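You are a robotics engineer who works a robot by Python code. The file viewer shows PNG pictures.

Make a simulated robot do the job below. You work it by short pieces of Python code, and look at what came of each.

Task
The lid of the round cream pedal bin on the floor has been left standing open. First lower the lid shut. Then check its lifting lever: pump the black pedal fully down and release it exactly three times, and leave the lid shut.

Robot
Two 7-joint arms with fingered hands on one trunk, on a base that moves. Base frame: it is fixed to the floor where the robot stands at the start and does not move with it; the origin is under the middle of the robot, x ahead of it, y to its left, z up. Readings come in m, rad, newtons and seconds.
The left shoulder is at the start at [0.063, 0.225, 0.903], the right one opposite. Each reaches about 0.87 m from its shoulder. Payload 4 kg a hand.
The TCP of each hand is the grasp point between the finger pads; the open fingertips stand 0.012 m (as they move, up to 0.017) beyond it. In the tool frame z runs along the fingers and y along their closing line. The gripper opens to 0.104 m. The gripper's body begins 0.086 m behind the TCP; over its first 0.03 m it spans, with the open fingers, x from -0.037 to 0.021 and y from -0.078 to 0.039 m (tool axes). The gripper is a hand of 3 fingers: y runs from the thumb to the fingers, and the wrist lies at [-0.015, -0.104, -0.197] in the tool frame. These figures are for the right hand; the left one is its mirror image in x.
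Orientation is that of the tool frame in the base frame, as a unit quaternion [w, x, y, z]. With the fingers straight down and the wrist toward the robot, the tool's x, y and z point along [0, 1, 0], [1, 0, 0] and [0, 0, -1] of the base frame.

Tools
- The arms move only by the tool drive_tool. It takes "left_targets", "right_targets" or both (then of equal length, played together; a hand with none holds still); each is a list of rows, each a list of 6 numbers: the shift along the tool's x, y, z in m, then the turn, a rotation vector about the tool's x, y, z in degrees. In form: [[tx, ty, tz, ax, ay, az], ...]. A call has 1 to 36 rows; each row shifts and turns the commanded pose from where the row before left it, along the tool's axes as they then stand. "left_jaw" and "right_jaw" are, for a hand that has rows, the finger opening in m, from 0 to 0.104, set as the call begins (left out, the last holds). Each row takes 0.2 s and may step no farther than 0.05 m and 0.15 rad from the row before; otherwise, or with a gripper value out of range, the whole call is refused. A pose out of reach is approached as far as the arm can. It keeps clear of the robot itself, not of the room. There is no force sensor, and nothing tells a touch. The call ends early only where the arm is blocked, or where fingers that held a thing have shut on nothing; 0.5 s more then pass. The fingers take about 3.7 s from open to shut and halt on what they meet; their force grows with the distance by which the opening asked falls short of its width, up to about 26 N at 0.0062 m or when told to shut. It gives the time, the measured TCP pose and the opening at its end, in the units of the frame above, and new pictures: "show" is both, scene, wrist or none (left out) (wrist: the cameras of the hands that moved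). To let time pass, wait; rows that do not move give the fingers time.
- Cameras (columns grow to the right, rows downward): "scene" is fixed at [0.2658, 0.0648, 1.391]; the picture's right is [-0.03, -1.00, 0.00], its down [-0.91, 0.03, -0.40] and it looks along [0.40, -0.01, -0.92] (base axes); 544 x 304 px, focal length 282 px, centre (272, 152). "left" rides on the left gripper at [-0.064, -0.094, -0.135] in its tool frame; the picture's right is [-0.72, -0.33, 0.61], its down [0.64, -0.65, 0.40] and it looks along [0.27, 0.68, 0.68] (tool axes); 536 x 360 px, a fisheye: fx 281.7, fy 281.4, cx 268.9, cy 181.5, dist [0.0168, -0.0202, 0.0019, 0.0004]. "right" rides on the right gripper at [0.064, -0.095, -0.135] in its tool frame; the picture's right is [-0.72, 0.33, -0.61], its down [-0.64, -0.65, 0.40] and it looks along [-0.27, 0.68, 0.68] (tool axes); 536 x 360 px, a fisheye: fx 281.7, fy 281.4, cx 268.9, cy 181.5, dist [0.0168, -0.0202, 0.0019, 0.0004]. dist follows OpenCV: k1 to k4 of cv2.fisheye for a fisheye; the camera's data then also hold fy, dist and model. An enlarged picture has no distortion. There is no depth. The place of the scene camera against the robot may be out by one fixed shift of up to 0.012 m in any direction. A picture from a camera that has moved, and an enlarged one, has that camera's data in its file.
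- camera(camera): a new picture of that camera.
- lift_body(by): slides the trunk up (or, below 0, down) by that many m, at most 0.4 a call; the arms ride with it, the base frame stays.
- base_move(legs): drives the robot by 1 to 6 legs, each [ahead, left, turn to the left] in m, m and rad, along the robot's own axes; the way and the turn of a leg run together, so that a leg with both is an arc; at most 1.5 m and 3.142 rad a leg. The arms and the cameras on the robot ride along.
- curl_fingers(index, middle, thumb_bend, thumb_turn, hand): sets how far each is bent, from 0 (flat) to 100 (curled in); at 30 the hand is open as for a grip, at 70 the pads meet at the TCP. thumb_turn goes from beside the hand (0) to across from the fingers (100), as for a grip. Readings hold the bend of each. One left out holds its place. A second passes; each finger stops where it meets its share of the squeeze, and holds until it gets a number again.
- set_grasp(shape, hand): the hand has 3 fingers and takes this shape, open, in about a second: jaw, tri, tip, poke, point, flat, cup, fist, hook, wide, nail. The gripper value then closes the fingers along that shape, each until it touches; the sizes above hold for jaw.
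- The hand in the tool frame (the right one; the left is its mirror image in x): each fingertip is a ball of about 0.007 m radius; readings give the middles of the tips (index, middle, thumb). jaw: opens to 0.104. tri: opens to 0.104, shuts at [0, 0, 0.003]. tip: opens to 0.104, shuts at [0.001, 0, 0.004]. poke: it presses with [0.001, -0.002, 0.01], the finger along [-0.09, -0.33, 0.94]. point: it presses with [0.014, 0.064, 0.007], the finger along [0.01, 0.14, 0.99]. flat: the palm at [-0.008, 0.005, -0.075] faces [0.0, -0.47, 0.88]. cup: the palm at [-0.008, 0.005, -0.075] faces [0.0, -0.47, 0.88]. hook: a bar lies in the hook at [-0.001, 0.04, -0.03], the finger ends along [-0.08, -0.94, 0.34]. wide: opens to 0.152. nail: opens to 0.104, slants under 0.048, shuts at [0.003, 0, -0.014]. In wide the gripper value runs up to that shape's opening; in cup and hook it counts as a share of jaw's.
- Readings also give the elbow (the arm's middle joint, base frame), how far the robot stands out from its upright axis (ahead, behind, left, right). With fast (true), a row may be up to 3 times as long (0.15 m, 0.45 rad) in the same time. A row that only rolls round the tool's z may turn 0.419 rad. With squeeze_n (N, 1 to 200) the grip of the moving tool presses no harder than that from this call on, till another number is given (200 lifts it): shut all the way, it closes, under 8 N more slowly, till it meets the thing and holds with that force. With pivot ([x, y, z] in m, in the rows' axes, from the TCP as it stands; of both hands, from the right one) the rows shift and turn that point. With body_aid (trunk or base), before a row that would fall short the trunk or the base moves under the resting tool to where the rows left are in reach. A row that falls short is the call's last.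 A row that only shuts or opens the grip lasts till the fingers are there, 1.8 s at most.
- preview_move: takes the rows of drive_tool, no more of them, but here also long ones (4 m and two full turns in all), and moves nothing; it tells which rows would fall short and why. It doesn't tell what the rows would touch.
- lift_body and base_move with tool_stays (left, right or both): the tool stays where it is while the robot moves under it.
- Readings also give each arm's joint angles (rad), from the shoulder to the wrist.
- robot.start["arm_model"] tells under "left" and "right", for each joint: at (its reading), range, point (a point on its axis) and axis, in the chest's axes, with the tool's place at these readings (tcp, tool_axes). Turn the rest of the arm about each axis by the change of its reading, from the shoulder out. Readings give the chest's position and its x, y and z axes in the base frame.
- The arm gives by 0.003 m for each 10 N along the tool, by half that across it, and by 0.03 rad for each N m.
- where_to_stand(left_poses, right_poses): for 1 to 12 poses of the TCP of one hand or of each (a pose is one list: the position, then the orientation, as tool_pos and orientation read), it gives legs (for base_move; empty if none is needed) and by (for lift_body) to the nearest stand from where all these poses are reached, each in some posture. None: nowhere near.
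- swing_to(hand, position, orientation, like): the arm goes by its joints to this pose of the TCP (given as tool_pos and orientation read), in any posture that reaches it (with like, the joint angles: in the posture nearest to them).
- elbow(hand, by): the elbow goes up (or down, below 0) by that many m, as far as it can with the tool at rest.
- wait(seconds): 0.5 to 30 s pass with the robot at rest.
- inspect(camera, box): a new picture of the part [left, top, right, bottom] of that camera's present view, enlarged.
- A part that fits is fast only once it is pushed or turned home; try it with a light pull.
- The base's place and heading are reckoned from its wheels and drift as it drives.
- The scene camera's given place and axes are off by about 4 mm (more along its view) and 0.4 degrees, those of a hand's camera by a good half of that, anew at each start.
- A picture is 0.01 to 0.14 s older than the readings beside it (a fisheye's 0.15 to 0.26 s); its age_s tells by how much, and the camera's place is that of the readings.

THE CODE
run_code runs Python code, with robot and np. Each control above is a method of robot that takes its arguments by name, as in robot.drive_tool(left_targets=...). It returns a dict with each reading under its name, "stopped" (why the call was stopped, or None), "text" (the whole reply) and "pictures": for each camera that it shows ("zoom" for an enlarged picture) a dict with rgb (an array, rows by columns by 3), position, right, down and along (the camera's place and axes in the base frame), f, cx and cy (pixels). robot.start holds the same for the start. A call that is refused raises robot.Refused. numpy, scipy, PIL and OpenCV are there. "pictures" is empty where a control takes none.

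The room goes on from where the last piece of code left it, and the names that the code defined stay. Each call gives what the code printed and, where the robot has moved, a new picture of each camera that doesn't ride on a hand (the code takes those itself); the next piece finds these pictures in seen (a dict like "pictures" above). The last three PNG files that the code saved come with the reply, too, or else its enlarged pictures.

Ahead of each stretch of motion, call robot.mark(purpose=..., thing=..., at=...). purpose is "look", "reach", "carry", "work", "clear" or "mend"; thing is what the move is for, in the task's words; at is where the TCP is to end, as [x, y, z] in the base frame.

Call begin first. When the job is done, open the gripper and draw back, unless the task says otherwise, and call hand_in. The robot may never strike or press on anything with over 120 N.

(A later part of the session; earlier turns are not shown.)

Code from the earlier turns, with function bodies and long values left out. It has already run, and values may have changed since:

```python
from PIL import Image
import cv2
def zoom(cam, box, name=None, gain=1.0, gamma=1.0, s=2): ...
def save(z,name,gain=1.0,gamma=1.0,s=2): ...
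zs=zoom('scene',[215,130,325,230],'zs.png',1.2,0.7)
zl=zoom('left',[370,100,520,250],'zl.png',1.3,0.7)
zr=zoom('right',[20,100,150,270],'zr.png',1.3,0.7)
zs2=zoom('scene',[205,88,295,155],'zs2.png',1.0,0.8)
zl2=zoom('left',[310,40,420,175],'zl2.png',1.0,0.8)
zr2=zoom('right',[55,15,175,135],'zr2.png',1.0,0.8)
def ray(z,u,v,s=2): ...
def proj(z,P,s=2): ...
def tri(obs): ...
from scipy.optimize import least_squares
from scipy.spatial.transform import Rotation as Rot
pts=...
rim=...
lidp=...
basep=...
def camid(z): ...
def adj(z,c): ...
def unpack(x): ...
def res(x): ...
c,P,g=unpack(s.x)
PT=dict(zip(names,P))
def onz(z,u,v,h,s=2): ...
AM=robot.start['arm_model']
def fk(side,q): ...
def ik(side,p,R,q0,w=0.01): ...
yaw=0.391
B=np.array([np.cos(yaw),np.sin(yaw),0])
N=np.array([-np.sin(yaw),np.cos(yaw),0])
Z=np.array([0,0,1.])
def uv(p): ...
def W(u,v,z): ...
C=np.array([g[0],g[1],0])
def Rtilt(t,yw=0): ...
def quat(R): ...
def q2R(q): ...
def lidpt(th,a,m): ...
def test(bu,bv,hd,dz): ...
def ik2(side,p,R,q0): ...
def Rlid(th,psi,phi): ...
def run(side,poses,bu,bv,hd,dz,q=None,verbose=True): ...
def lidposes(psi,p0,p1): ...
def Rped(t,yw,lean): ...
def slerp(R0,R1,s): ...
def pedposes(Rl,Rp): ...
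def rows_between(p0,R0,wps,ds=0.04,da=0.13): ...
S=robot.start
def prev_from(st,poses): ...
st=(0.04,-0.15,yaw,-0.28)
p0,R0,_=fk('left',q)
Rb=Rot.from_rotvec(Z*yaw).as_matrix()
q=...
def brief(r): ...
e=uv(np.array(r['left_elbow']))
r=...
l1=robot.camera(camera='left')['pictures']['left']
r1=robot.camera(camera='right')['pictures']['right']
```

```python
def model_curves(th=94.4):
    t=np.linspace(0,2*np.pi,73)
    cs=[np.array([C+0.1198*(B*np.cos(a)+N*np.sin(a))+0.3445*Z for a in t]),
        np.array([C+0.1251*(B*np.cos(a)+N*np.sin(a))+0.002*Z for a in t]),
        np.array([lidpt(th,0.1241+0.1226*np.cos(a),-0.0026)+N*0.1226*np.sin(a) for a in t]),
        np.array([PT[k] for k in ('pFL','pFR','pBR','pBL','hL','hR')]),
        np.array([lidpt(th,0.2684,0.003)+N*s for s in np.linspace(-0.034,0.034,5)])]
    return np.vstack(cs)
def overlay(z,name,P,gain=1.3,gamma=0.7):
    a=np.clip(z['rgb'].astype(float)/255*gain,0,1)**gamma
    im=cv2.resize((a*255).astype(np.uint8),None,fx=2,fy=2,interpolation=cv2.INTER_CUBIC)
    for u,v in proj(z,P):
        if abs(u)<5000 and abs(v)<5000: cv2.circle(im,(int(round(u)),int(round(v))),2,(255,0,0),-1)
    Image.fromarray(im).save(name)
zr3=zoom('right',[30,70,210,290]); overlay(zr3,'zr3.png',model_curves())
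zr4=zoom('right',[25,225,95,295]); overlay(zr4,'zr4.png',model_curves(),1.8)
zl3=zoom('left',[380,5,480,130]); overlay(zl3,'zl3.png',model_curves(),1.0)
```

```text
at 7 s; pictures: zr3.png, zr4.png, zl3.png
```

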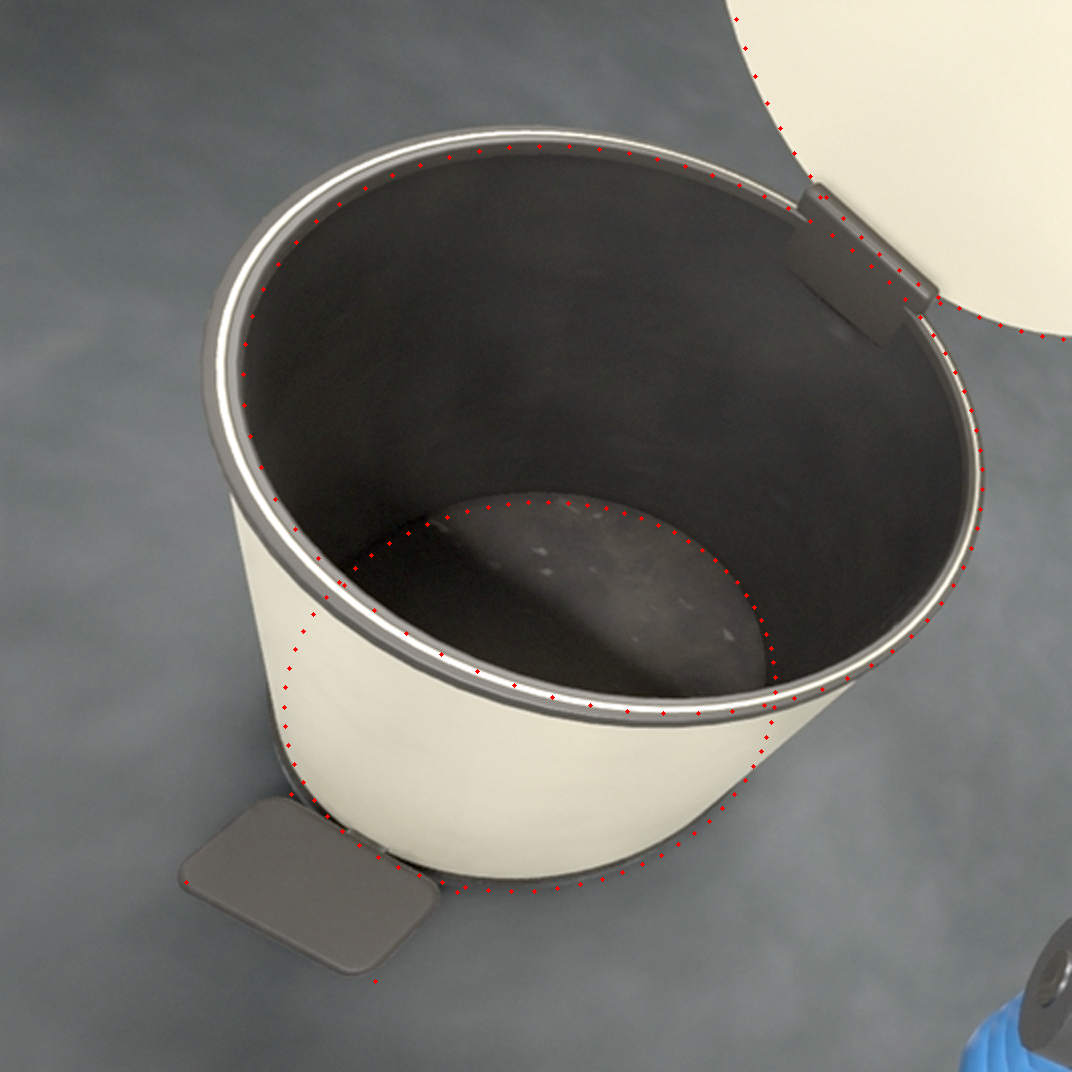

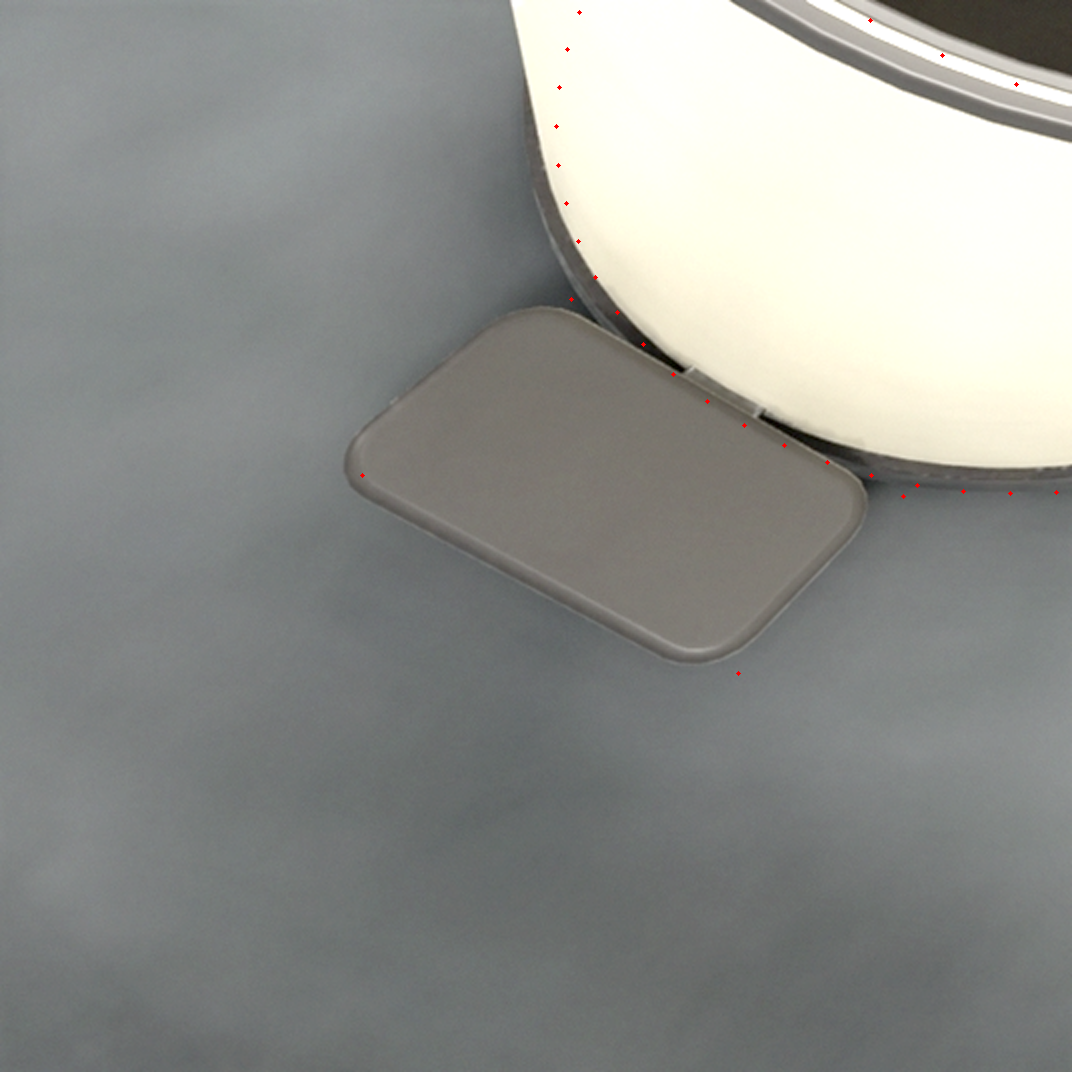

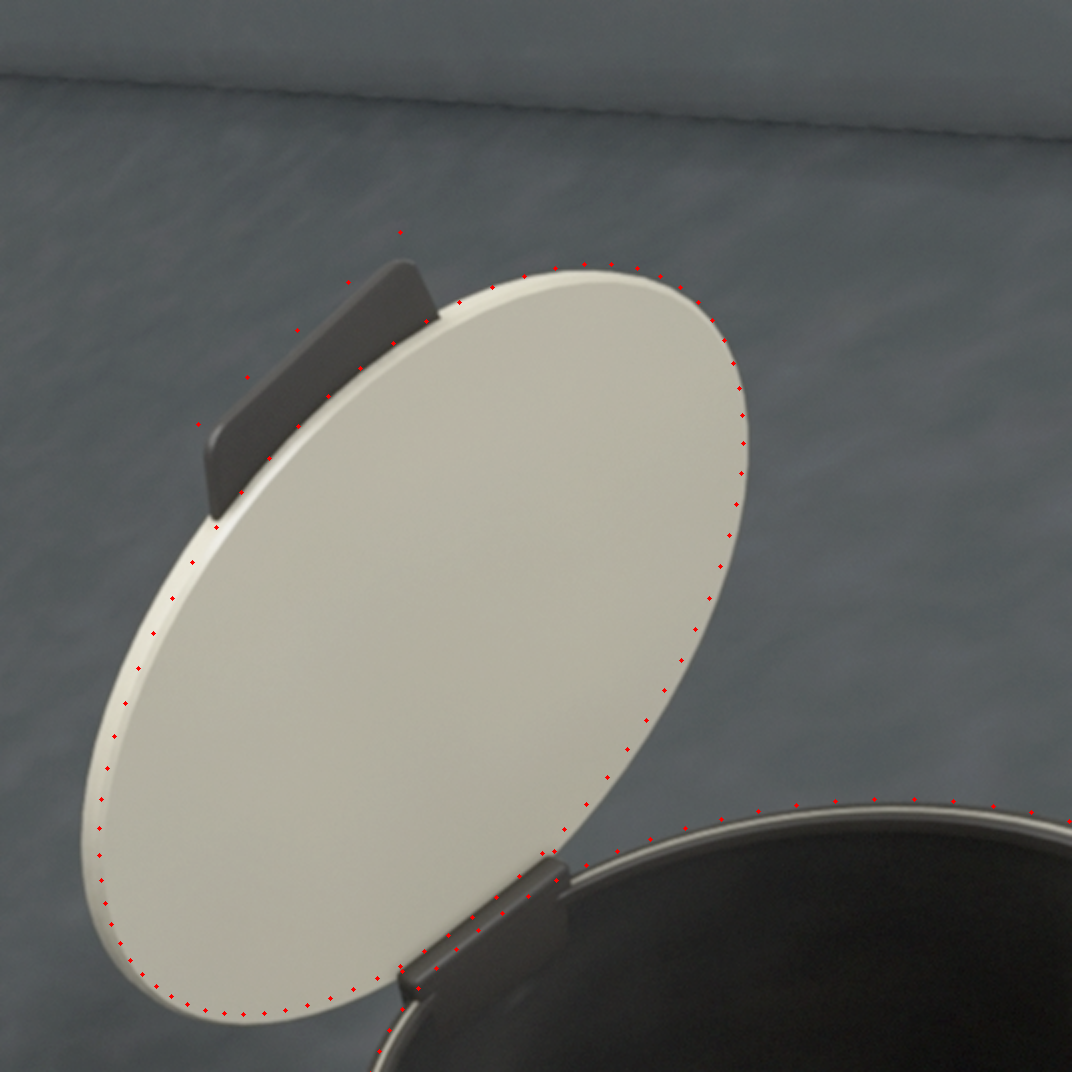

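```python
cmd={'p':np.array(r['right_tool_pos']),'R':q2R(r['right_orientation'])}
def smooth(wps,n,p0=None,R0=None):
    # bezier through control points, eased; orientation slerp to last
    p0=cmd['p'] if p0 is None else p0; R0=cmd['R'] if R0 is None else R0
    cp=[p0]+[np.array(w) for w in wps[0]]; out=[]
    for i in range(1,n+1):
        t=i/n; s=0.5*t+0.5*(3*t*t-2*t**3); q=list(cp)
        while len(q)>1: q=[a*(1-s)+b*s for a,b in zip(q[:-1],q[1:])]
        out.append((q[0],slerp(R0,wps[1],s),1))
    return out
def go(wps,ds=0.04,da=0.13,**kw):
    rows=rows_between(cmd['p'],cmd['R'],wps,ds,da)
    r=robot.drive_tool(right_targets=rows,**kw)
    cmd['p']=np.array(wps[-1][0],float); cmd['R']=wps[-1][1]
    brief(r)
    print('  err',(np.array([B,N,Z])@(np.array(r['right_tool_pos'])-cmd['p'])).round(4),np.degrees(Rot.from_matrix(cmd['R'].T@q2R(r['right_orientation'])).as_rotvec()).round(2))
    if r['stopped']: print(r['text'])
    return r
def pv(wps):
    return robot.preview_move(right_targets=rows_between(cmd['p'],cmd['R'],[(w[0],w[1],1) for w in wps]))['text']
Rg=Rlid(94.4,62,3); pg=lidpt(94.4,0.2615,0.003)-0.018*N
pre=pg-0.06*Rg[:,2]
print(pv([(pre,Rg)]+[(p-0.018*N,R) for p,R in lidposes(62,3,-6)[1:]]+pedposes(Rlid(0,62,-6),Rped(12,90,12))))
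robot.mark(purpose='reach',thing='lid of the pedal bin',at=[float(x) for x in pre])
r=go(smooth(([W(0.66,-0.30,0.66),pre],Rg),11),right_jaw=0.045)
r2=robot.camera(camera='right')['pictures']['right']; save(r2,'r2.png',1.2,0.8)
zl4=zoom('left',[380,0,480,80],'zl4.png',1.2,0.8)
zs4=zoom('scene',[220,70,320,130],'zs4.png',1.2,0.8)
```

```text
every row is in reach
right fingertips at the last pose, as now bent (base frame): [[0.479, 0.07, 0.028], [0.494, 0.077, 0.03], [0.533, -0.032, 0.006]]
t 10.5 stopped None R [ 0.784 -0.246  0.639] gap 0.0441 Rq [1.131, 0.698, -0.337, 1.182, -1.651, 1.07, -2.358] Relb [ 0.409 -0.505  0.569] | L [0.48  0.155 0.803] Lelb [0.144 0.321 0.834] chest [0.0903, -0.1148, 0.6215]
  err [-0.0004 -0.0008  0.0001] [ 0.19  0.08 -0.02]
at 11 s; pictures: scene, r2.png, zl4.png, zs4.png
```

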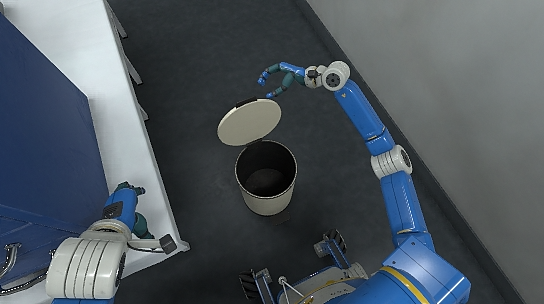

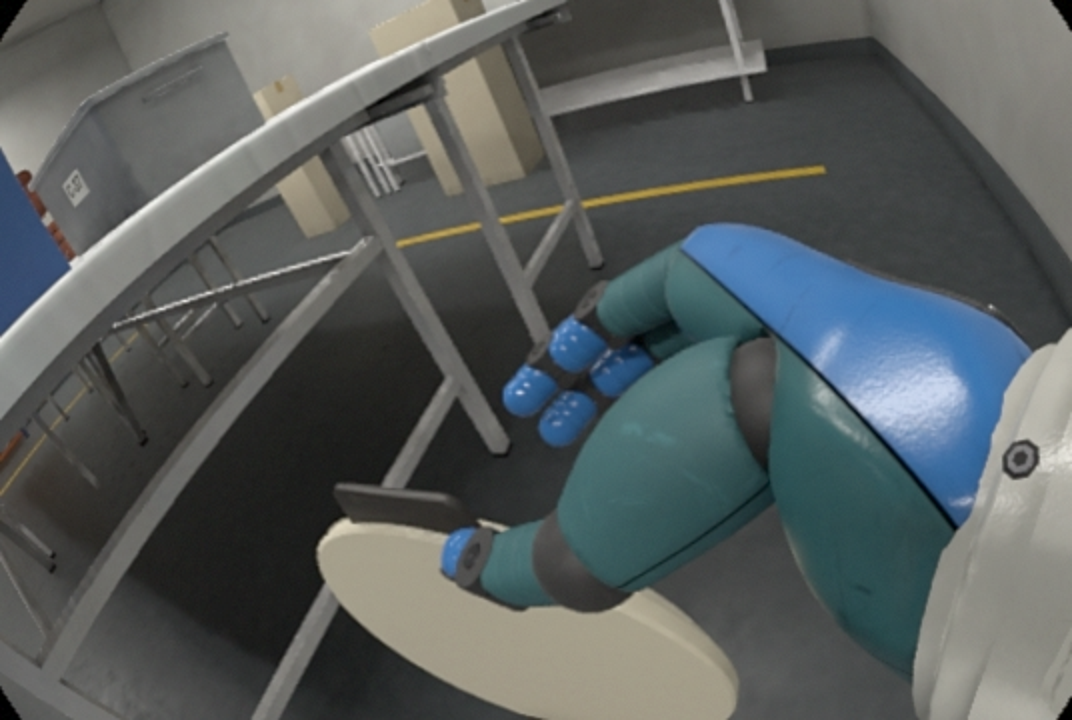

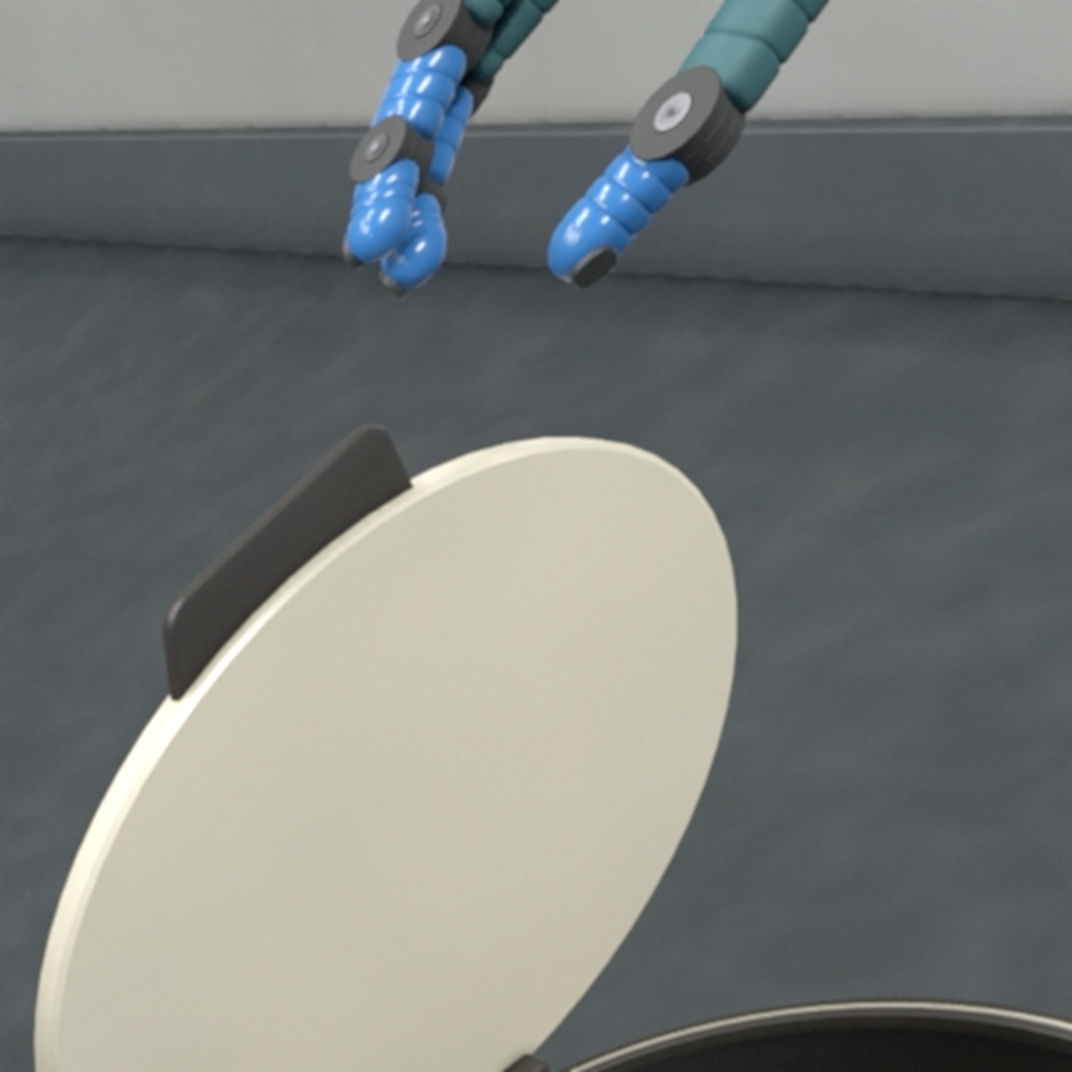

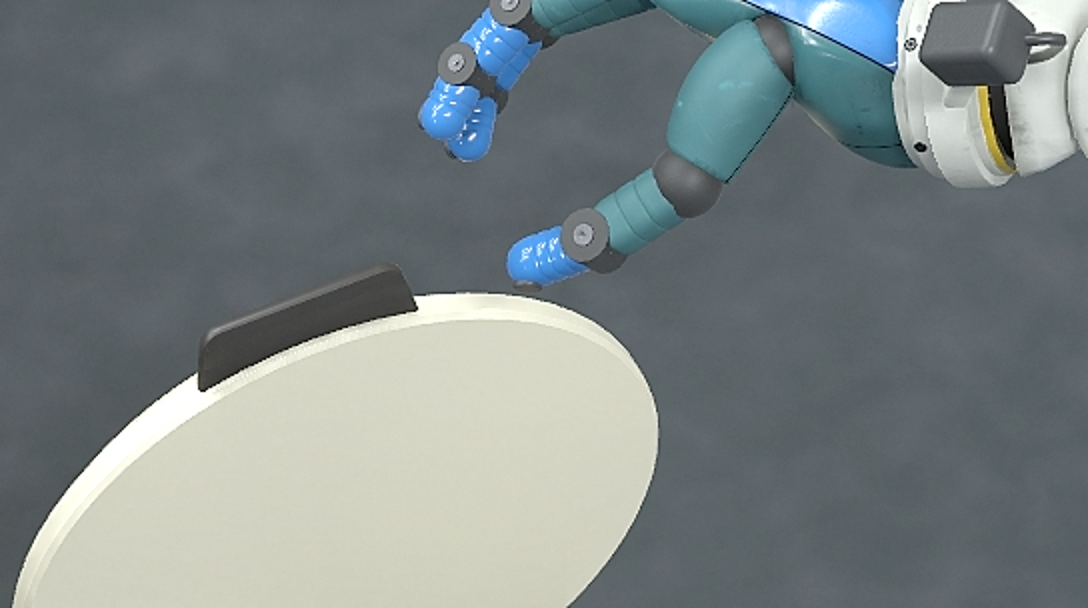

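```python
zr5=zoom('right',[150,170,310,330],'zr5.png',1.5,0.7)
Rm=q2R(r['right_orientation']); pm=np.array(r['right_tool_pos']); tips=np.array(r['right_fingertips'])@Rm.T+pm
print([uv(t) for t in tips])
for z in (zr5,zl4,zs4): print(proj(z,tips).round())
zl5=zoom('left',[425,90,536,245],'zl5.png',1.5,0.7)
```

```text
[array([ 0.813, -0.24 ,  0.643]), array([ 0.814, -0.249,  0.628]), array([ 0.753, -0.244,  0.639])]
[[789. 182.]
 [900. 259.]
 [634. 656.]]
[[373. 202.]
 [407. 229.]
 [587. 207.]]
[[433. 129.]
 [459. 146.]
 [521. 273.]]
at 11 s; pictures: zr5.png, zl5.png
```

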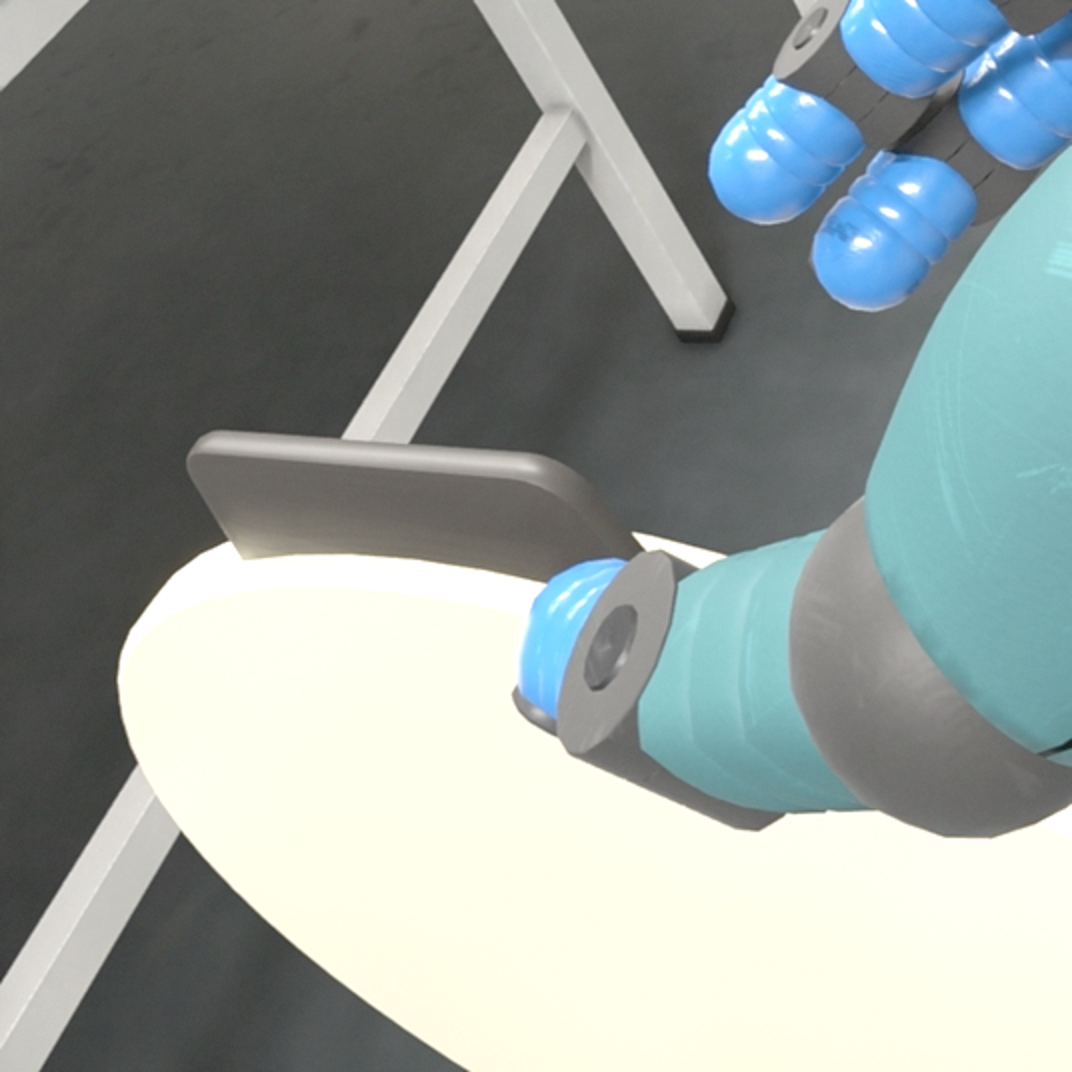

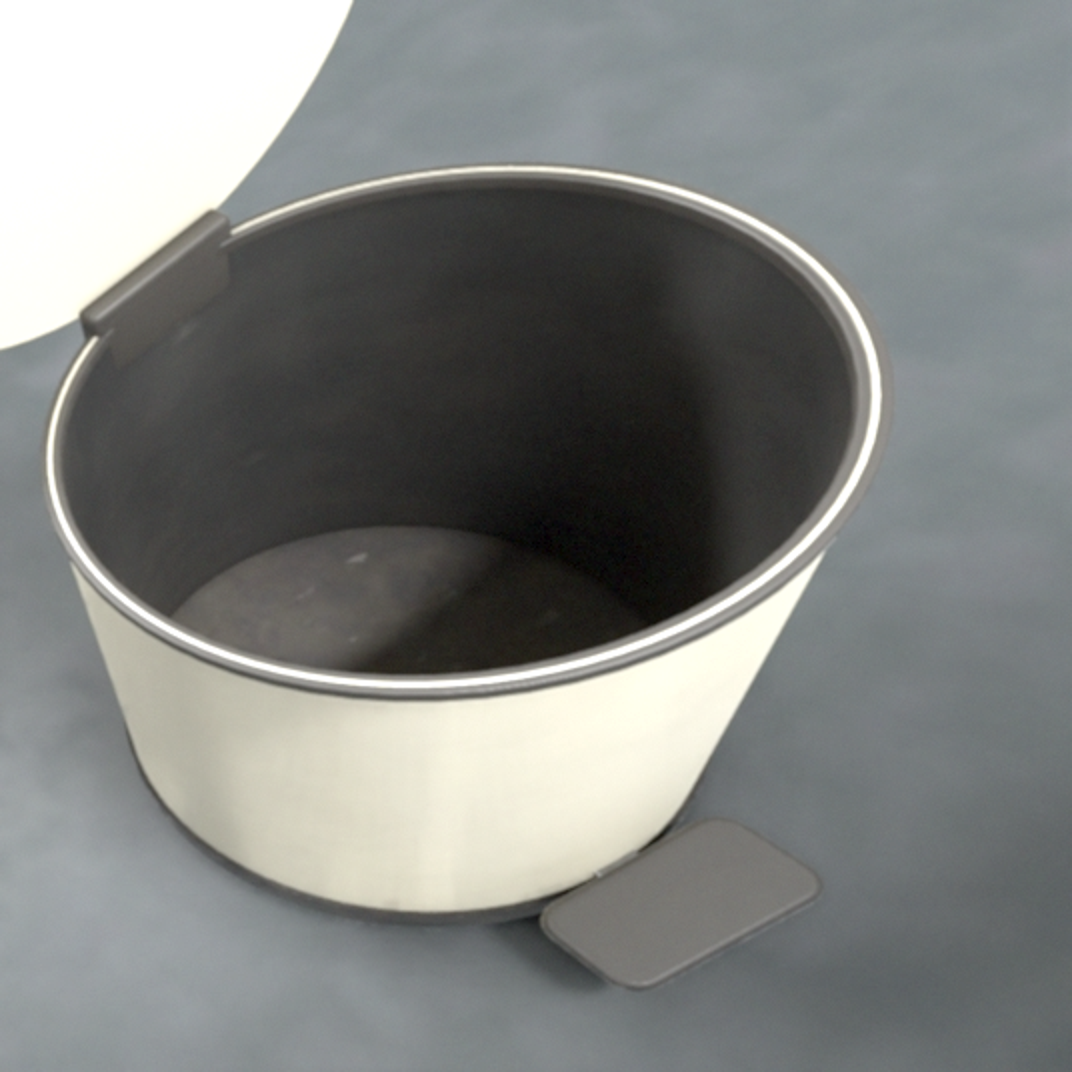

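```python
cams={}
for z in (zs,zs2,zs4): cams[id(z)]=(0,0)
for z in (zl,zl2): cams[id(z)]=(1,0)
for z in (zr,zr2): cams[id(z)]=(2,0)
for z in (zl3,zl4,zl5): cams[id(z)]=(1,1)
for z in (zr3,zr4,zr5): cams[id(z)]=(2,1)
def adj2(z,c,dr,key=None):
    k,s=cams[id(z)] if key is None else key
    A=np.c_[z['right'],z['down'],z['along']]
    p=z['position']+A@c[k,:3]; A=A@Rot.from_rotvec(c[k,3:]).as_matrix()
    if s==0:
        Rz=Rot.from_rotvec(Z*dr[2]).as_matrix(); p=Rz@p+[dr[0],dr[1],0]; A=Rz@A
    w=dict(z); w.update(position=p,right=A[:,0],down=A[:,1],along=A[:,2]); return w
pts2={
'hL':pts['hL']+[(zl5,89,318),(zr3,812,190)],
'hR':pts['hR']+[(zl5,220,215),(zr3,933,296)],
'tBL':pts['tBL']+[(zl4,180,699),(zs4,203,390),(zr5,243,558)],
'tBR':pts['tBR']+[(zl4,412,486),(zs4,417,309)],
'tTL':[(zs2,421,138),(zl2,201,405),(zr2,634,326),(zl4,170,609),(zs4,204,336),(zr5,199,442)],
'tTR':[(zs2,593,72),(zl2,330,208),(zr2,853,457),(zl4,373,426),(zs4,394,265),(zr5,560,466)],
'spot':pts['spot']+[(zl5,359,558),(zr3,729,634)],
'aL':[(zl,628,780),(zl5,597,877),(zr4,688,372)],
'aR':[(zl,647,752),(zl5,637,853),(zr4,757,415)],
}
known=[(tips[0],[(zl4,380,228),(zs4,443,117),(zr5,772,166)]),(tips[1],[(zl4,412,255),(zs4,469,138),(zr5,877,251)]),(tips[2],[(zl4,586,244),(zs4,533,260),(zr5,600,640)])]
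rim2=list(rim.values())+[(zl5,[(51,470),(90,567),(200,646),(400,684),(600,656),(760,581),(875,400),(835,285),(700,202),(520,171),(350,190)]),(zr3,[(221,370),(260,255),(370,163),(530,135),(700,162),(972,470),(930,606),(820,680),(660,709),(500,679),(350,597),(255,488)])]
lid2=list(lidp.values())+[(zl3,[(107,870),(150,990),(245,1023),(350,1000),(640,757),(720,598),(748,440),(710,325),(600,281),(480,312),(300,443),(180,615)])]
base2=list(basep.values())+[(zl5,[(150,800),(220,869),(330,913),(440,924),(520,916)]),(zr3,[(520,887),(620,866),(700,824),(283,770)])]
names2=list(pts2)
def res2(x):
    c=x[:18].reshape(3,6); dr=x[18:21]; P=x[21:21+3*len(names2)].reshape(-1,3); g=x[21+3*len(names2):]; r=[]
    r+=list(c[0,:3]/0.007)+list(c[0,3:]/0.006)
    for k in (1,2): r+=list(c[k,:3]/0.002)+list(c[k,3:]/0.004)
    r+=list(dr/[0.004,0.004,0.008])
    cache={}
    def A(z):
        if id(z) not in cache: cache[id(z)]=adj2(z,c,dr)
        return cache[id(z)]
    for p,obs in [(p,pts2[n]) for n,p in zip(names2,P)]+known:
        for z,u,v in obs:
            o,d=ray(A(z),u,v); r+=list(np.cross(p-o,d)/0.001)
    cx,cy,h,R,Rb,lx,ly,lz,Rl,yaw,ang=g
    def circ(D,C,nrm,R,sig):
        for z,ps in D:
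            for u,v in ps:
                o,d=ray(A(z),u,v); t=(C-o)@nrm/(d@nrm); r.append((np.linalg.norm(o+t*d-C)-R)/sig)
    circ(rim2,np.array([cx,cy,h]),Z,R,0.0012)
    circ(base2,np.array([cx,cy,0.003]),Z,Rb,0.002)
    b=np.array([np.cos(yaw),np.sin(yaw),0])
    circ(lid2,np.array([lx,ly,lz]),b*np.sin(ang)+Z*np.cos(ang),Rl,0.0015)
    return np.array(r)
x0=np.r_[np.zeros(21),np.concatenate([tri(pts2[n])[0] for n in names2]),g]
s=least_squares(res2,x0,x_scale=0.01,max_nfev=20); x=s.x
c2=x[:18].reshape(3,6); dr=x[18:21]; P2=dict(zip(names2,x[21:21+3*len(names2)].reshape(-1,3))); g2=x[21+3*len(names2):]
print(s.cost,len(s.fun)); print(c2.round(4),dr.round(4))
M=np.array([B,N,Z])
for n,p in P2.items(): print(n,(M@p).round(4))
print('bin',(M@g2[:3]).round(4),g2[3:5].round(4),'lid',(M@g2[5:8]).round(4),g2[8],g2[9],np.degrees(g2[10]))
```

```text
53.52199031316048 333
[[-0.0048 -0.0007  0.0025 -0.0021  0.0004  0.0059]
 [-0.0042 -0.0014 -0.0035  0.0042 -0.0011  0.0002]
 [ 0.0025  0.0022  0.0035 -0.0003 -0.001  -0.0025]] [-0.002   0.0002  0.0004]
hL [ 0.7558 -0.1418  0.357 ]
hR [ 0.7553 -0.2092  0.3575]
tBL [ 0.7816 -0.1379  0.5932]
tBR [ 0.7813 -0.2144  0.5932]
tTL [ 0.7851 -0.1435  0.6171]
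tTR [ 0.7852 -0.2093  0.6168]
spot [ 0.7117 -0.2331  0.0268]
aL [ 0.5122 -0.1641  0.0315]
aR [ 0.5115 -0.1835  0.0346]
bin [ 0.6362 -0.1747  0.3452] [0.1199 0.1255] lid [ 0.7682 -0.1757  0.4747] 0.12302000245235324 0.3882015455794016 94.37373427275297
at 11 s; pictures: none, as the robot has not moved
```

```python
C=W(0.6362,-0.175,0); H=W(0.7608,-0.176,0.3508)
pg=W(0.7848,-0.194,0.6118)
robot.mark(purpose='reach',thing='lid of the pedal bin',at=[float(x) for x in pg])
r=go(smooth(([pg],Rg),4),right_jaw=0.025)
r=go([(pg,Rg,1)],right_jaw=0.0,squeeze_n=8)
print(r['right_fingertips'],r['right_bend'])
z=zoom('right',[180,150,340,310],'a.png',1.4,0.7)
z=zoom('left',[385,0,455,60],'b.png',1.2,0.8)
z=zoom('scene',[215,80,305,130],'c.png',1.2,0.8)
```

```text
t 11.8 stopped None R [ 0.784 -0.192  0.612] gap 0.0263 Rq [1.114, 0.63, -0.405, 1.227, -1.73, 0.983, -2.281] Relb [ 0.412 -0.484  0.556] | L [0.48  0.155 0.803] Lelb [0.144 0.321 0.834] chest [0.0903, -0.1147, 0.6215]
  err [-0.0005  0.0017  0.    ] [ 0.19  0.08 -0.02]
t 13.7 stopped None R [ 0.784 -0.192  0.612] gap 0.0026 Rq [1.114, 0.63, -0.405, 1.227, -1.728, 0.983, -2.279] Relb [ 0.412 -0.484  0.556] | L [0.48  0.155 0.803] Lelb [0.144 0.321 0.834] chest [0.0902, -0.1147, 0.6215]
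  err [-0.0006  0.0018  0.0003] [ 0.19  0.08 -0.02]
[[0.0064, 0.0073, 0.004], [-0.0114, 0.0073, 0.0035], [-0.0003, -0.0087, 0.0029]] [70.0, 70.0, 69.0, 100.0]
at 14 s; pictures: scene, a.png, b.png, c.png
```

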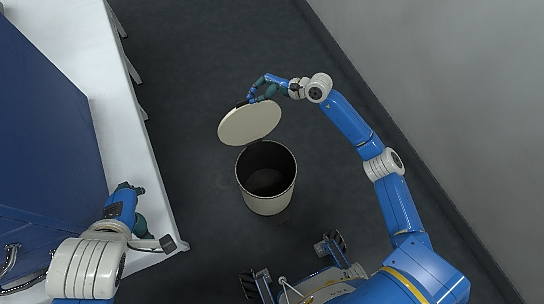

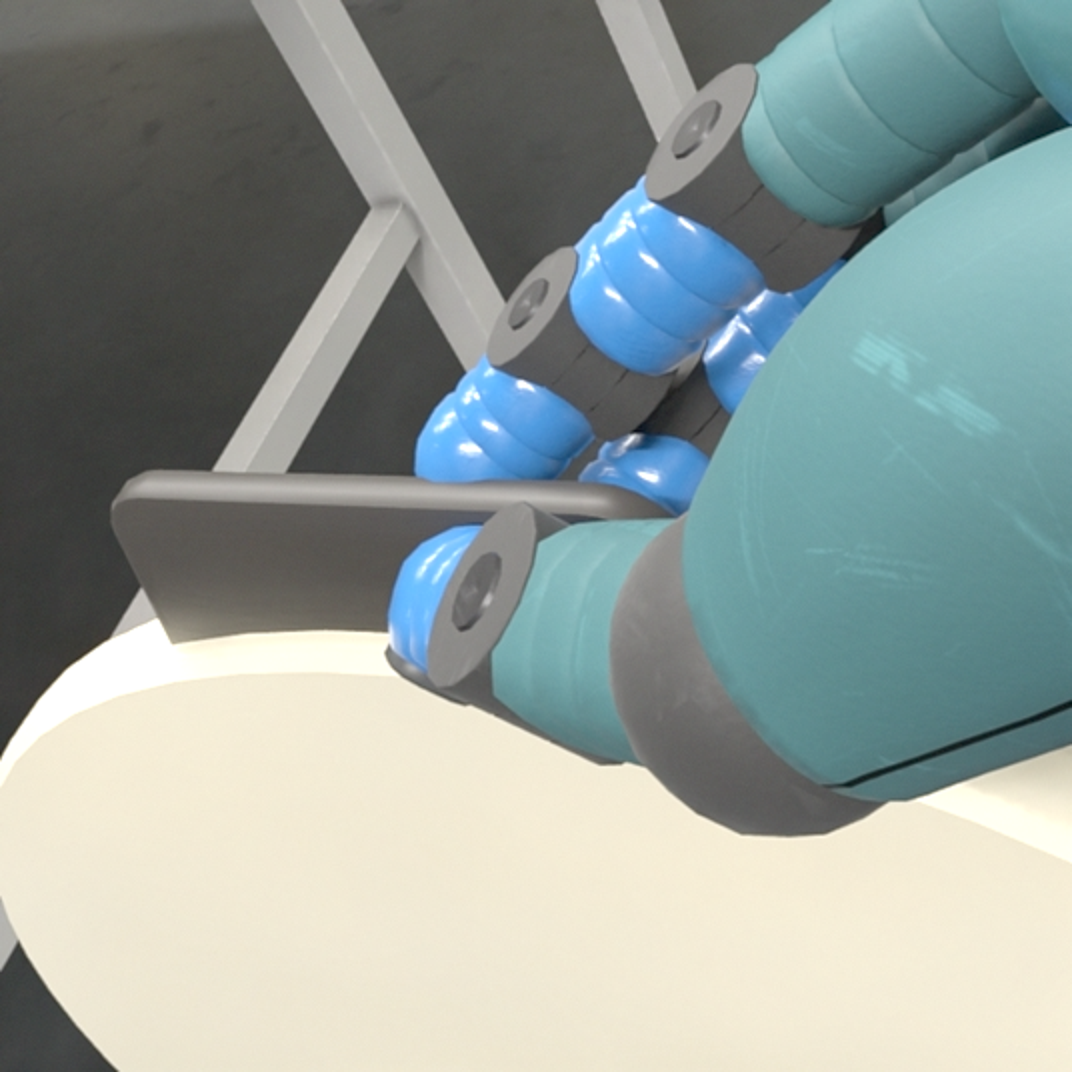

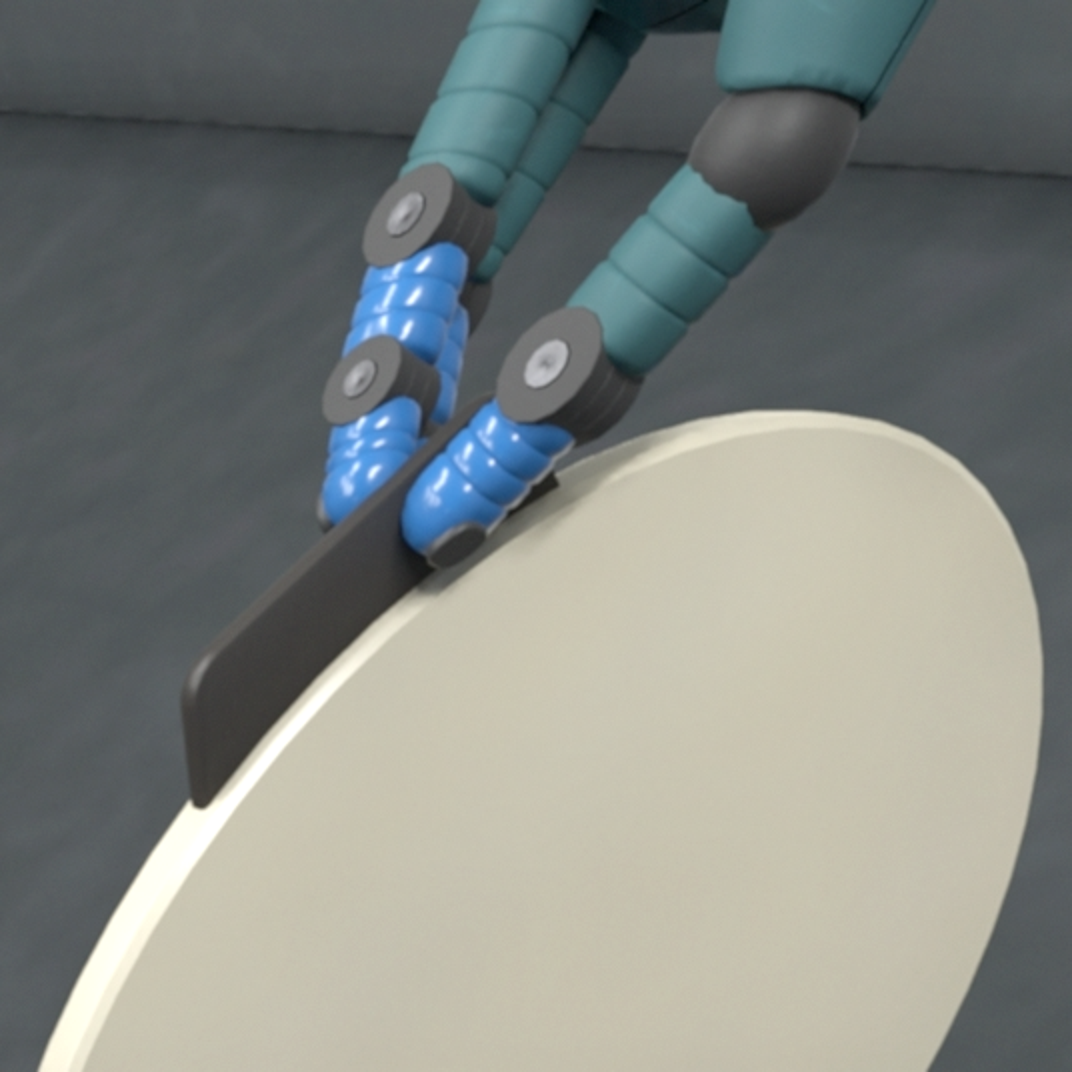

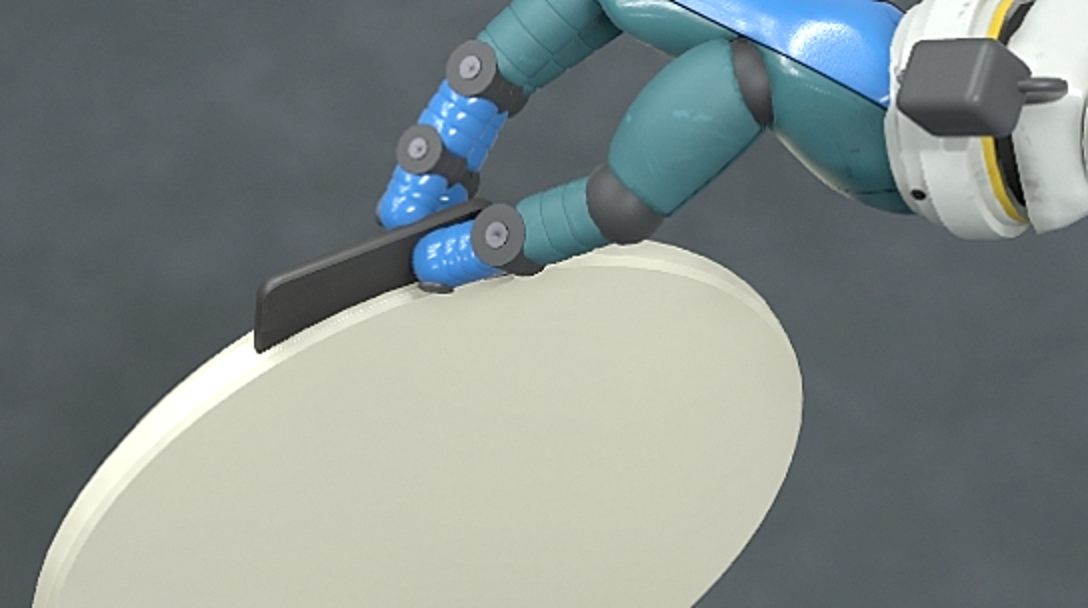

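```python
def arc(th):
    d=94.4-th
    Rr=Rot.from_rotvec(-N*np.radians(d)).as_matrix()
    return H+Rr@(pg-H), Rlid(th,62,3-6*d/94.4)
print(uv(arc(0)[0]),pv([arc(t) for t in np.linspace(85,0,10)]))
robot.mark(purpose='work',thing='lid of the pedal bin',at=[float(x) for x in arc(0.5)[0]])
n=17; ths=[94.4-(94.4-28)*(0.5*t+0.5*(3*t*t-2*t**3)) for t in np.arange(1,n+1)/n]
r=go([arc(t)+(1,) for t in ths])
print(r['right_fingertips'],r['right_bend'])
z=zoom('right',[180,150,340,310],'a.png',1.4,0.7)
z=zoom('left',[425,60,536,245],'b.png',1.2,0.8)
z=zoom('scene',[215,130,325,230],'c.png',1.2,0.7)
```

```text
[ 0.499 -0.194  0.355] every row is in reach
right fingertips at the last pose, as now bent (base frame): [[0.53, 0.015, 0.362], [0.547, 0.012, 0.361], [0.535, 0.013, 0.345]]
t 17.5 stopped None R [ 0.531 -0.193  0.478] gap 0.0021 Rq [0.162, 0.862, -0.564, 2.145, -2.412, -0.236, -2.588] Relb [ 0.178 -0.596  0.408] | L [0.48  0.155 0.803] Lelb [0.144 0.321 0.834] chest [0.0887, -0.1152, 0.6202]
  err [0.0003 0.0011 0.0005] [-0.05  0.2  -0.43]
[[0.0049, 0.0058, 0.0045], [-0.0107, 0.0073, 0.0034], [-0.0003, -0.0087, 0.0029]] [70.0, 70.0, 69.0, 100.0]
at 17 s; pictures: scene, a.png, b.png, c.png
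```

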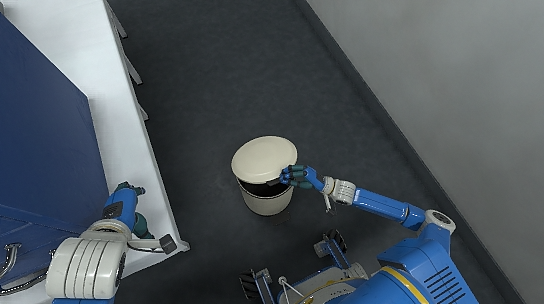

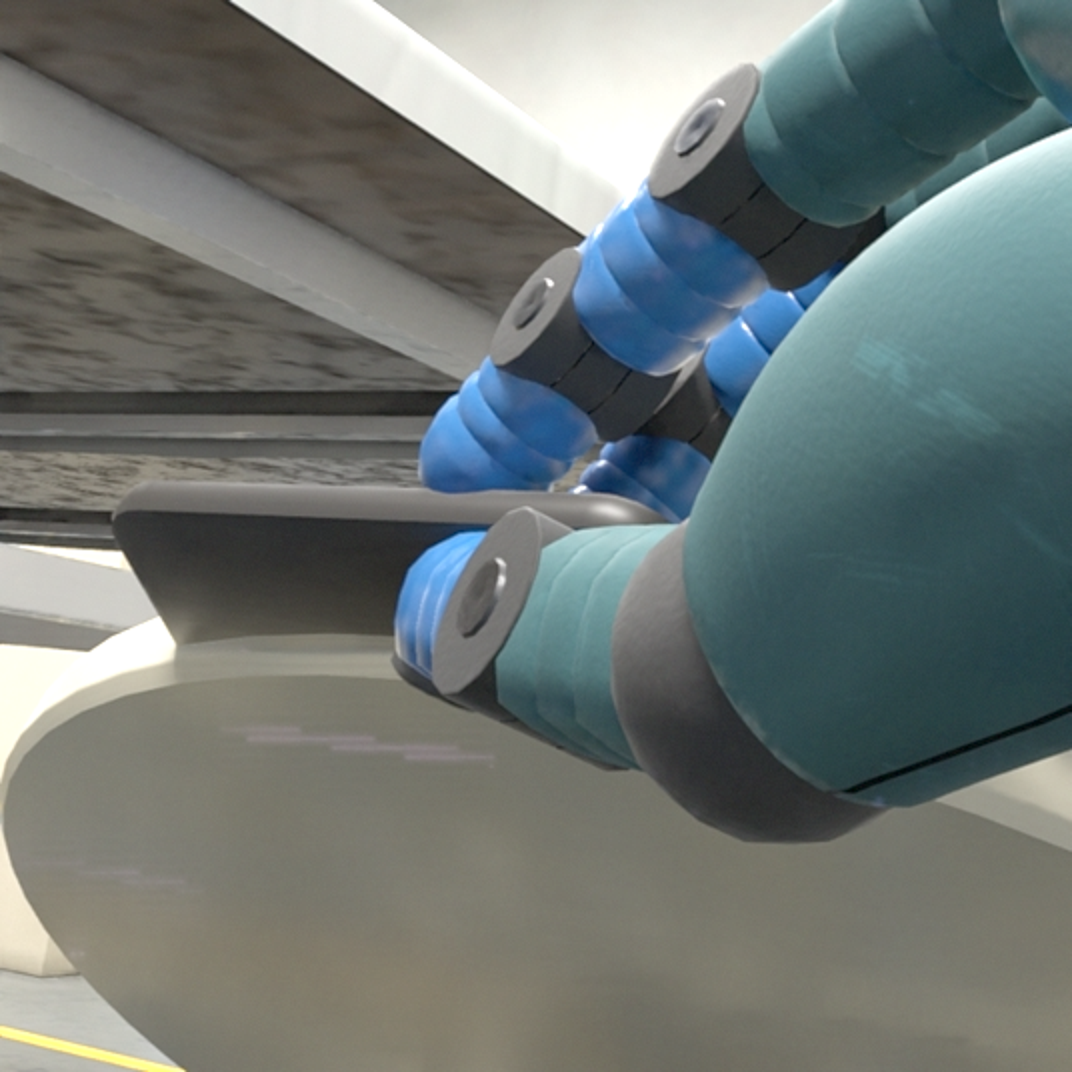

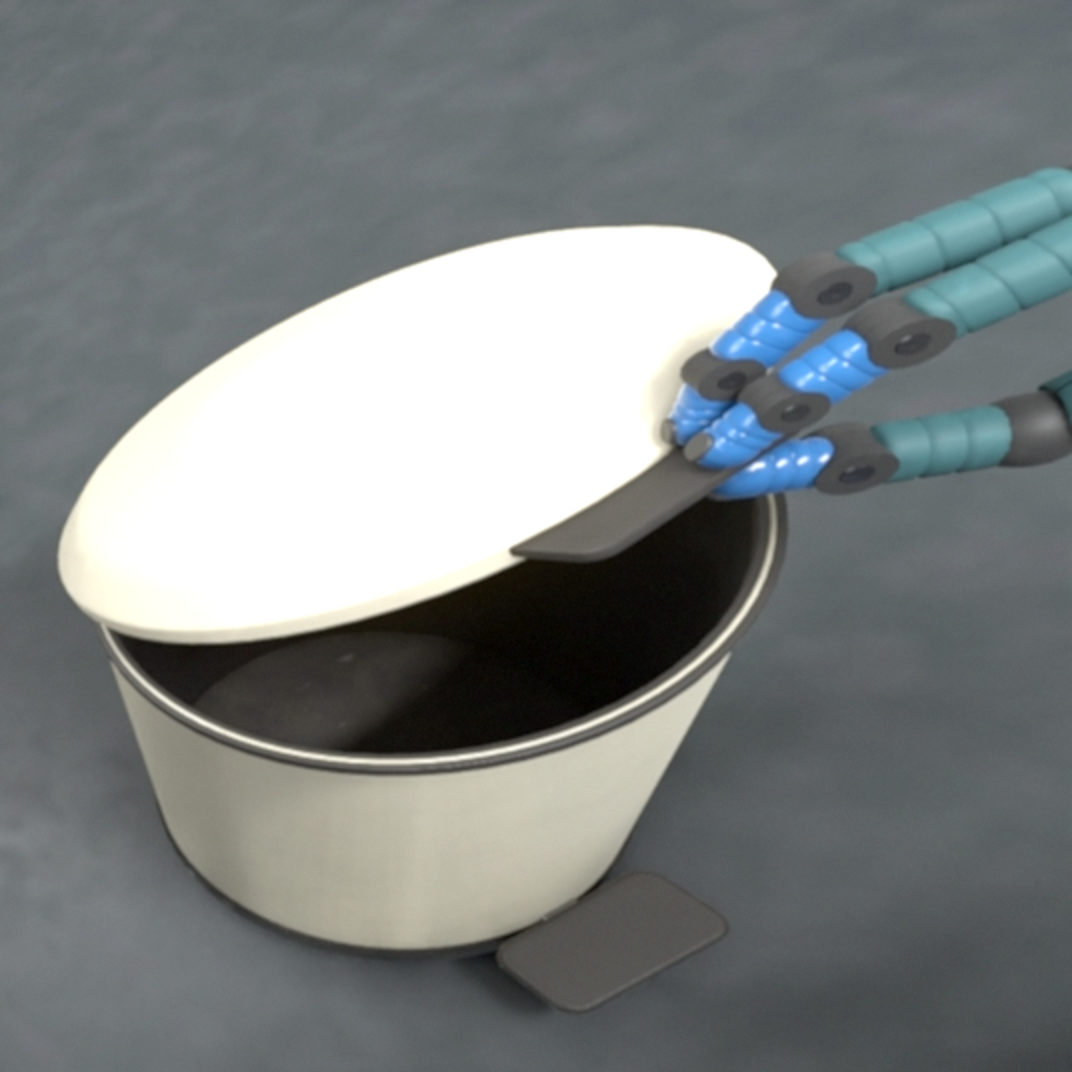

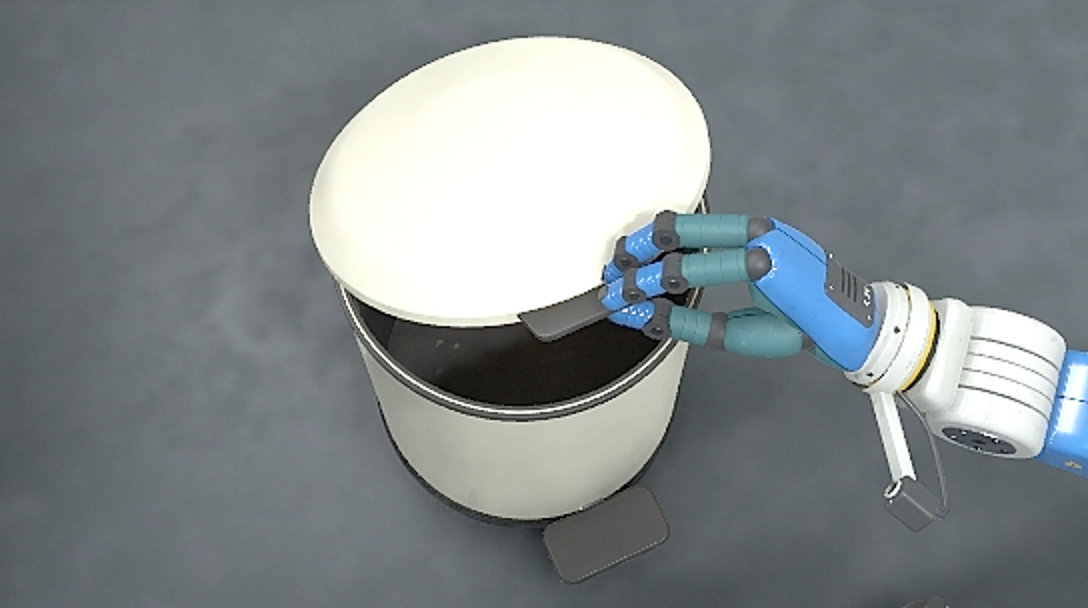

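```python
ths=[25,20.5,15.5,11,7.3,4.5,2.5,1.1,0.2]
r=go([arc(t)+(1,) for t in ths])
print(r['right_fingertips'],r['right_bend'])
z=zoom('right',[150,170,310,330],'a.png',1.4,0.7)
z=zoom('left',[425,60,536,245],'b.png',1.1,0.8)
z=zoom('scene',[215,130,325,230],'c.png',1.1,0.7)
```

```text
t 19.5 stopped None R [ 0.498 -0.193  0.356] gap 0.002 Rq [0.178, 0.738, -0.833, 1.669, -2.801, -0.981, -2.726] Relb [ 0.183 -0.563  0.376] | L [0.48  0.155 0.802] Lelb [0.144 0.321 0.834] chest [0.0886, -0.1151, 0.6202]
  err [-0.0011  0.001   0.0005] [-0.06  0.4  -0.29]
[[0.0049, 0.0066, 0.0036], [-0.011, 0.0067, 0.0042], [-0.0002, -0.0102, 0.0034]] [71.0, 70.0, 69.0, 100.0]
at 20 s; pictures: scene, a.png, b.png, c.png
```

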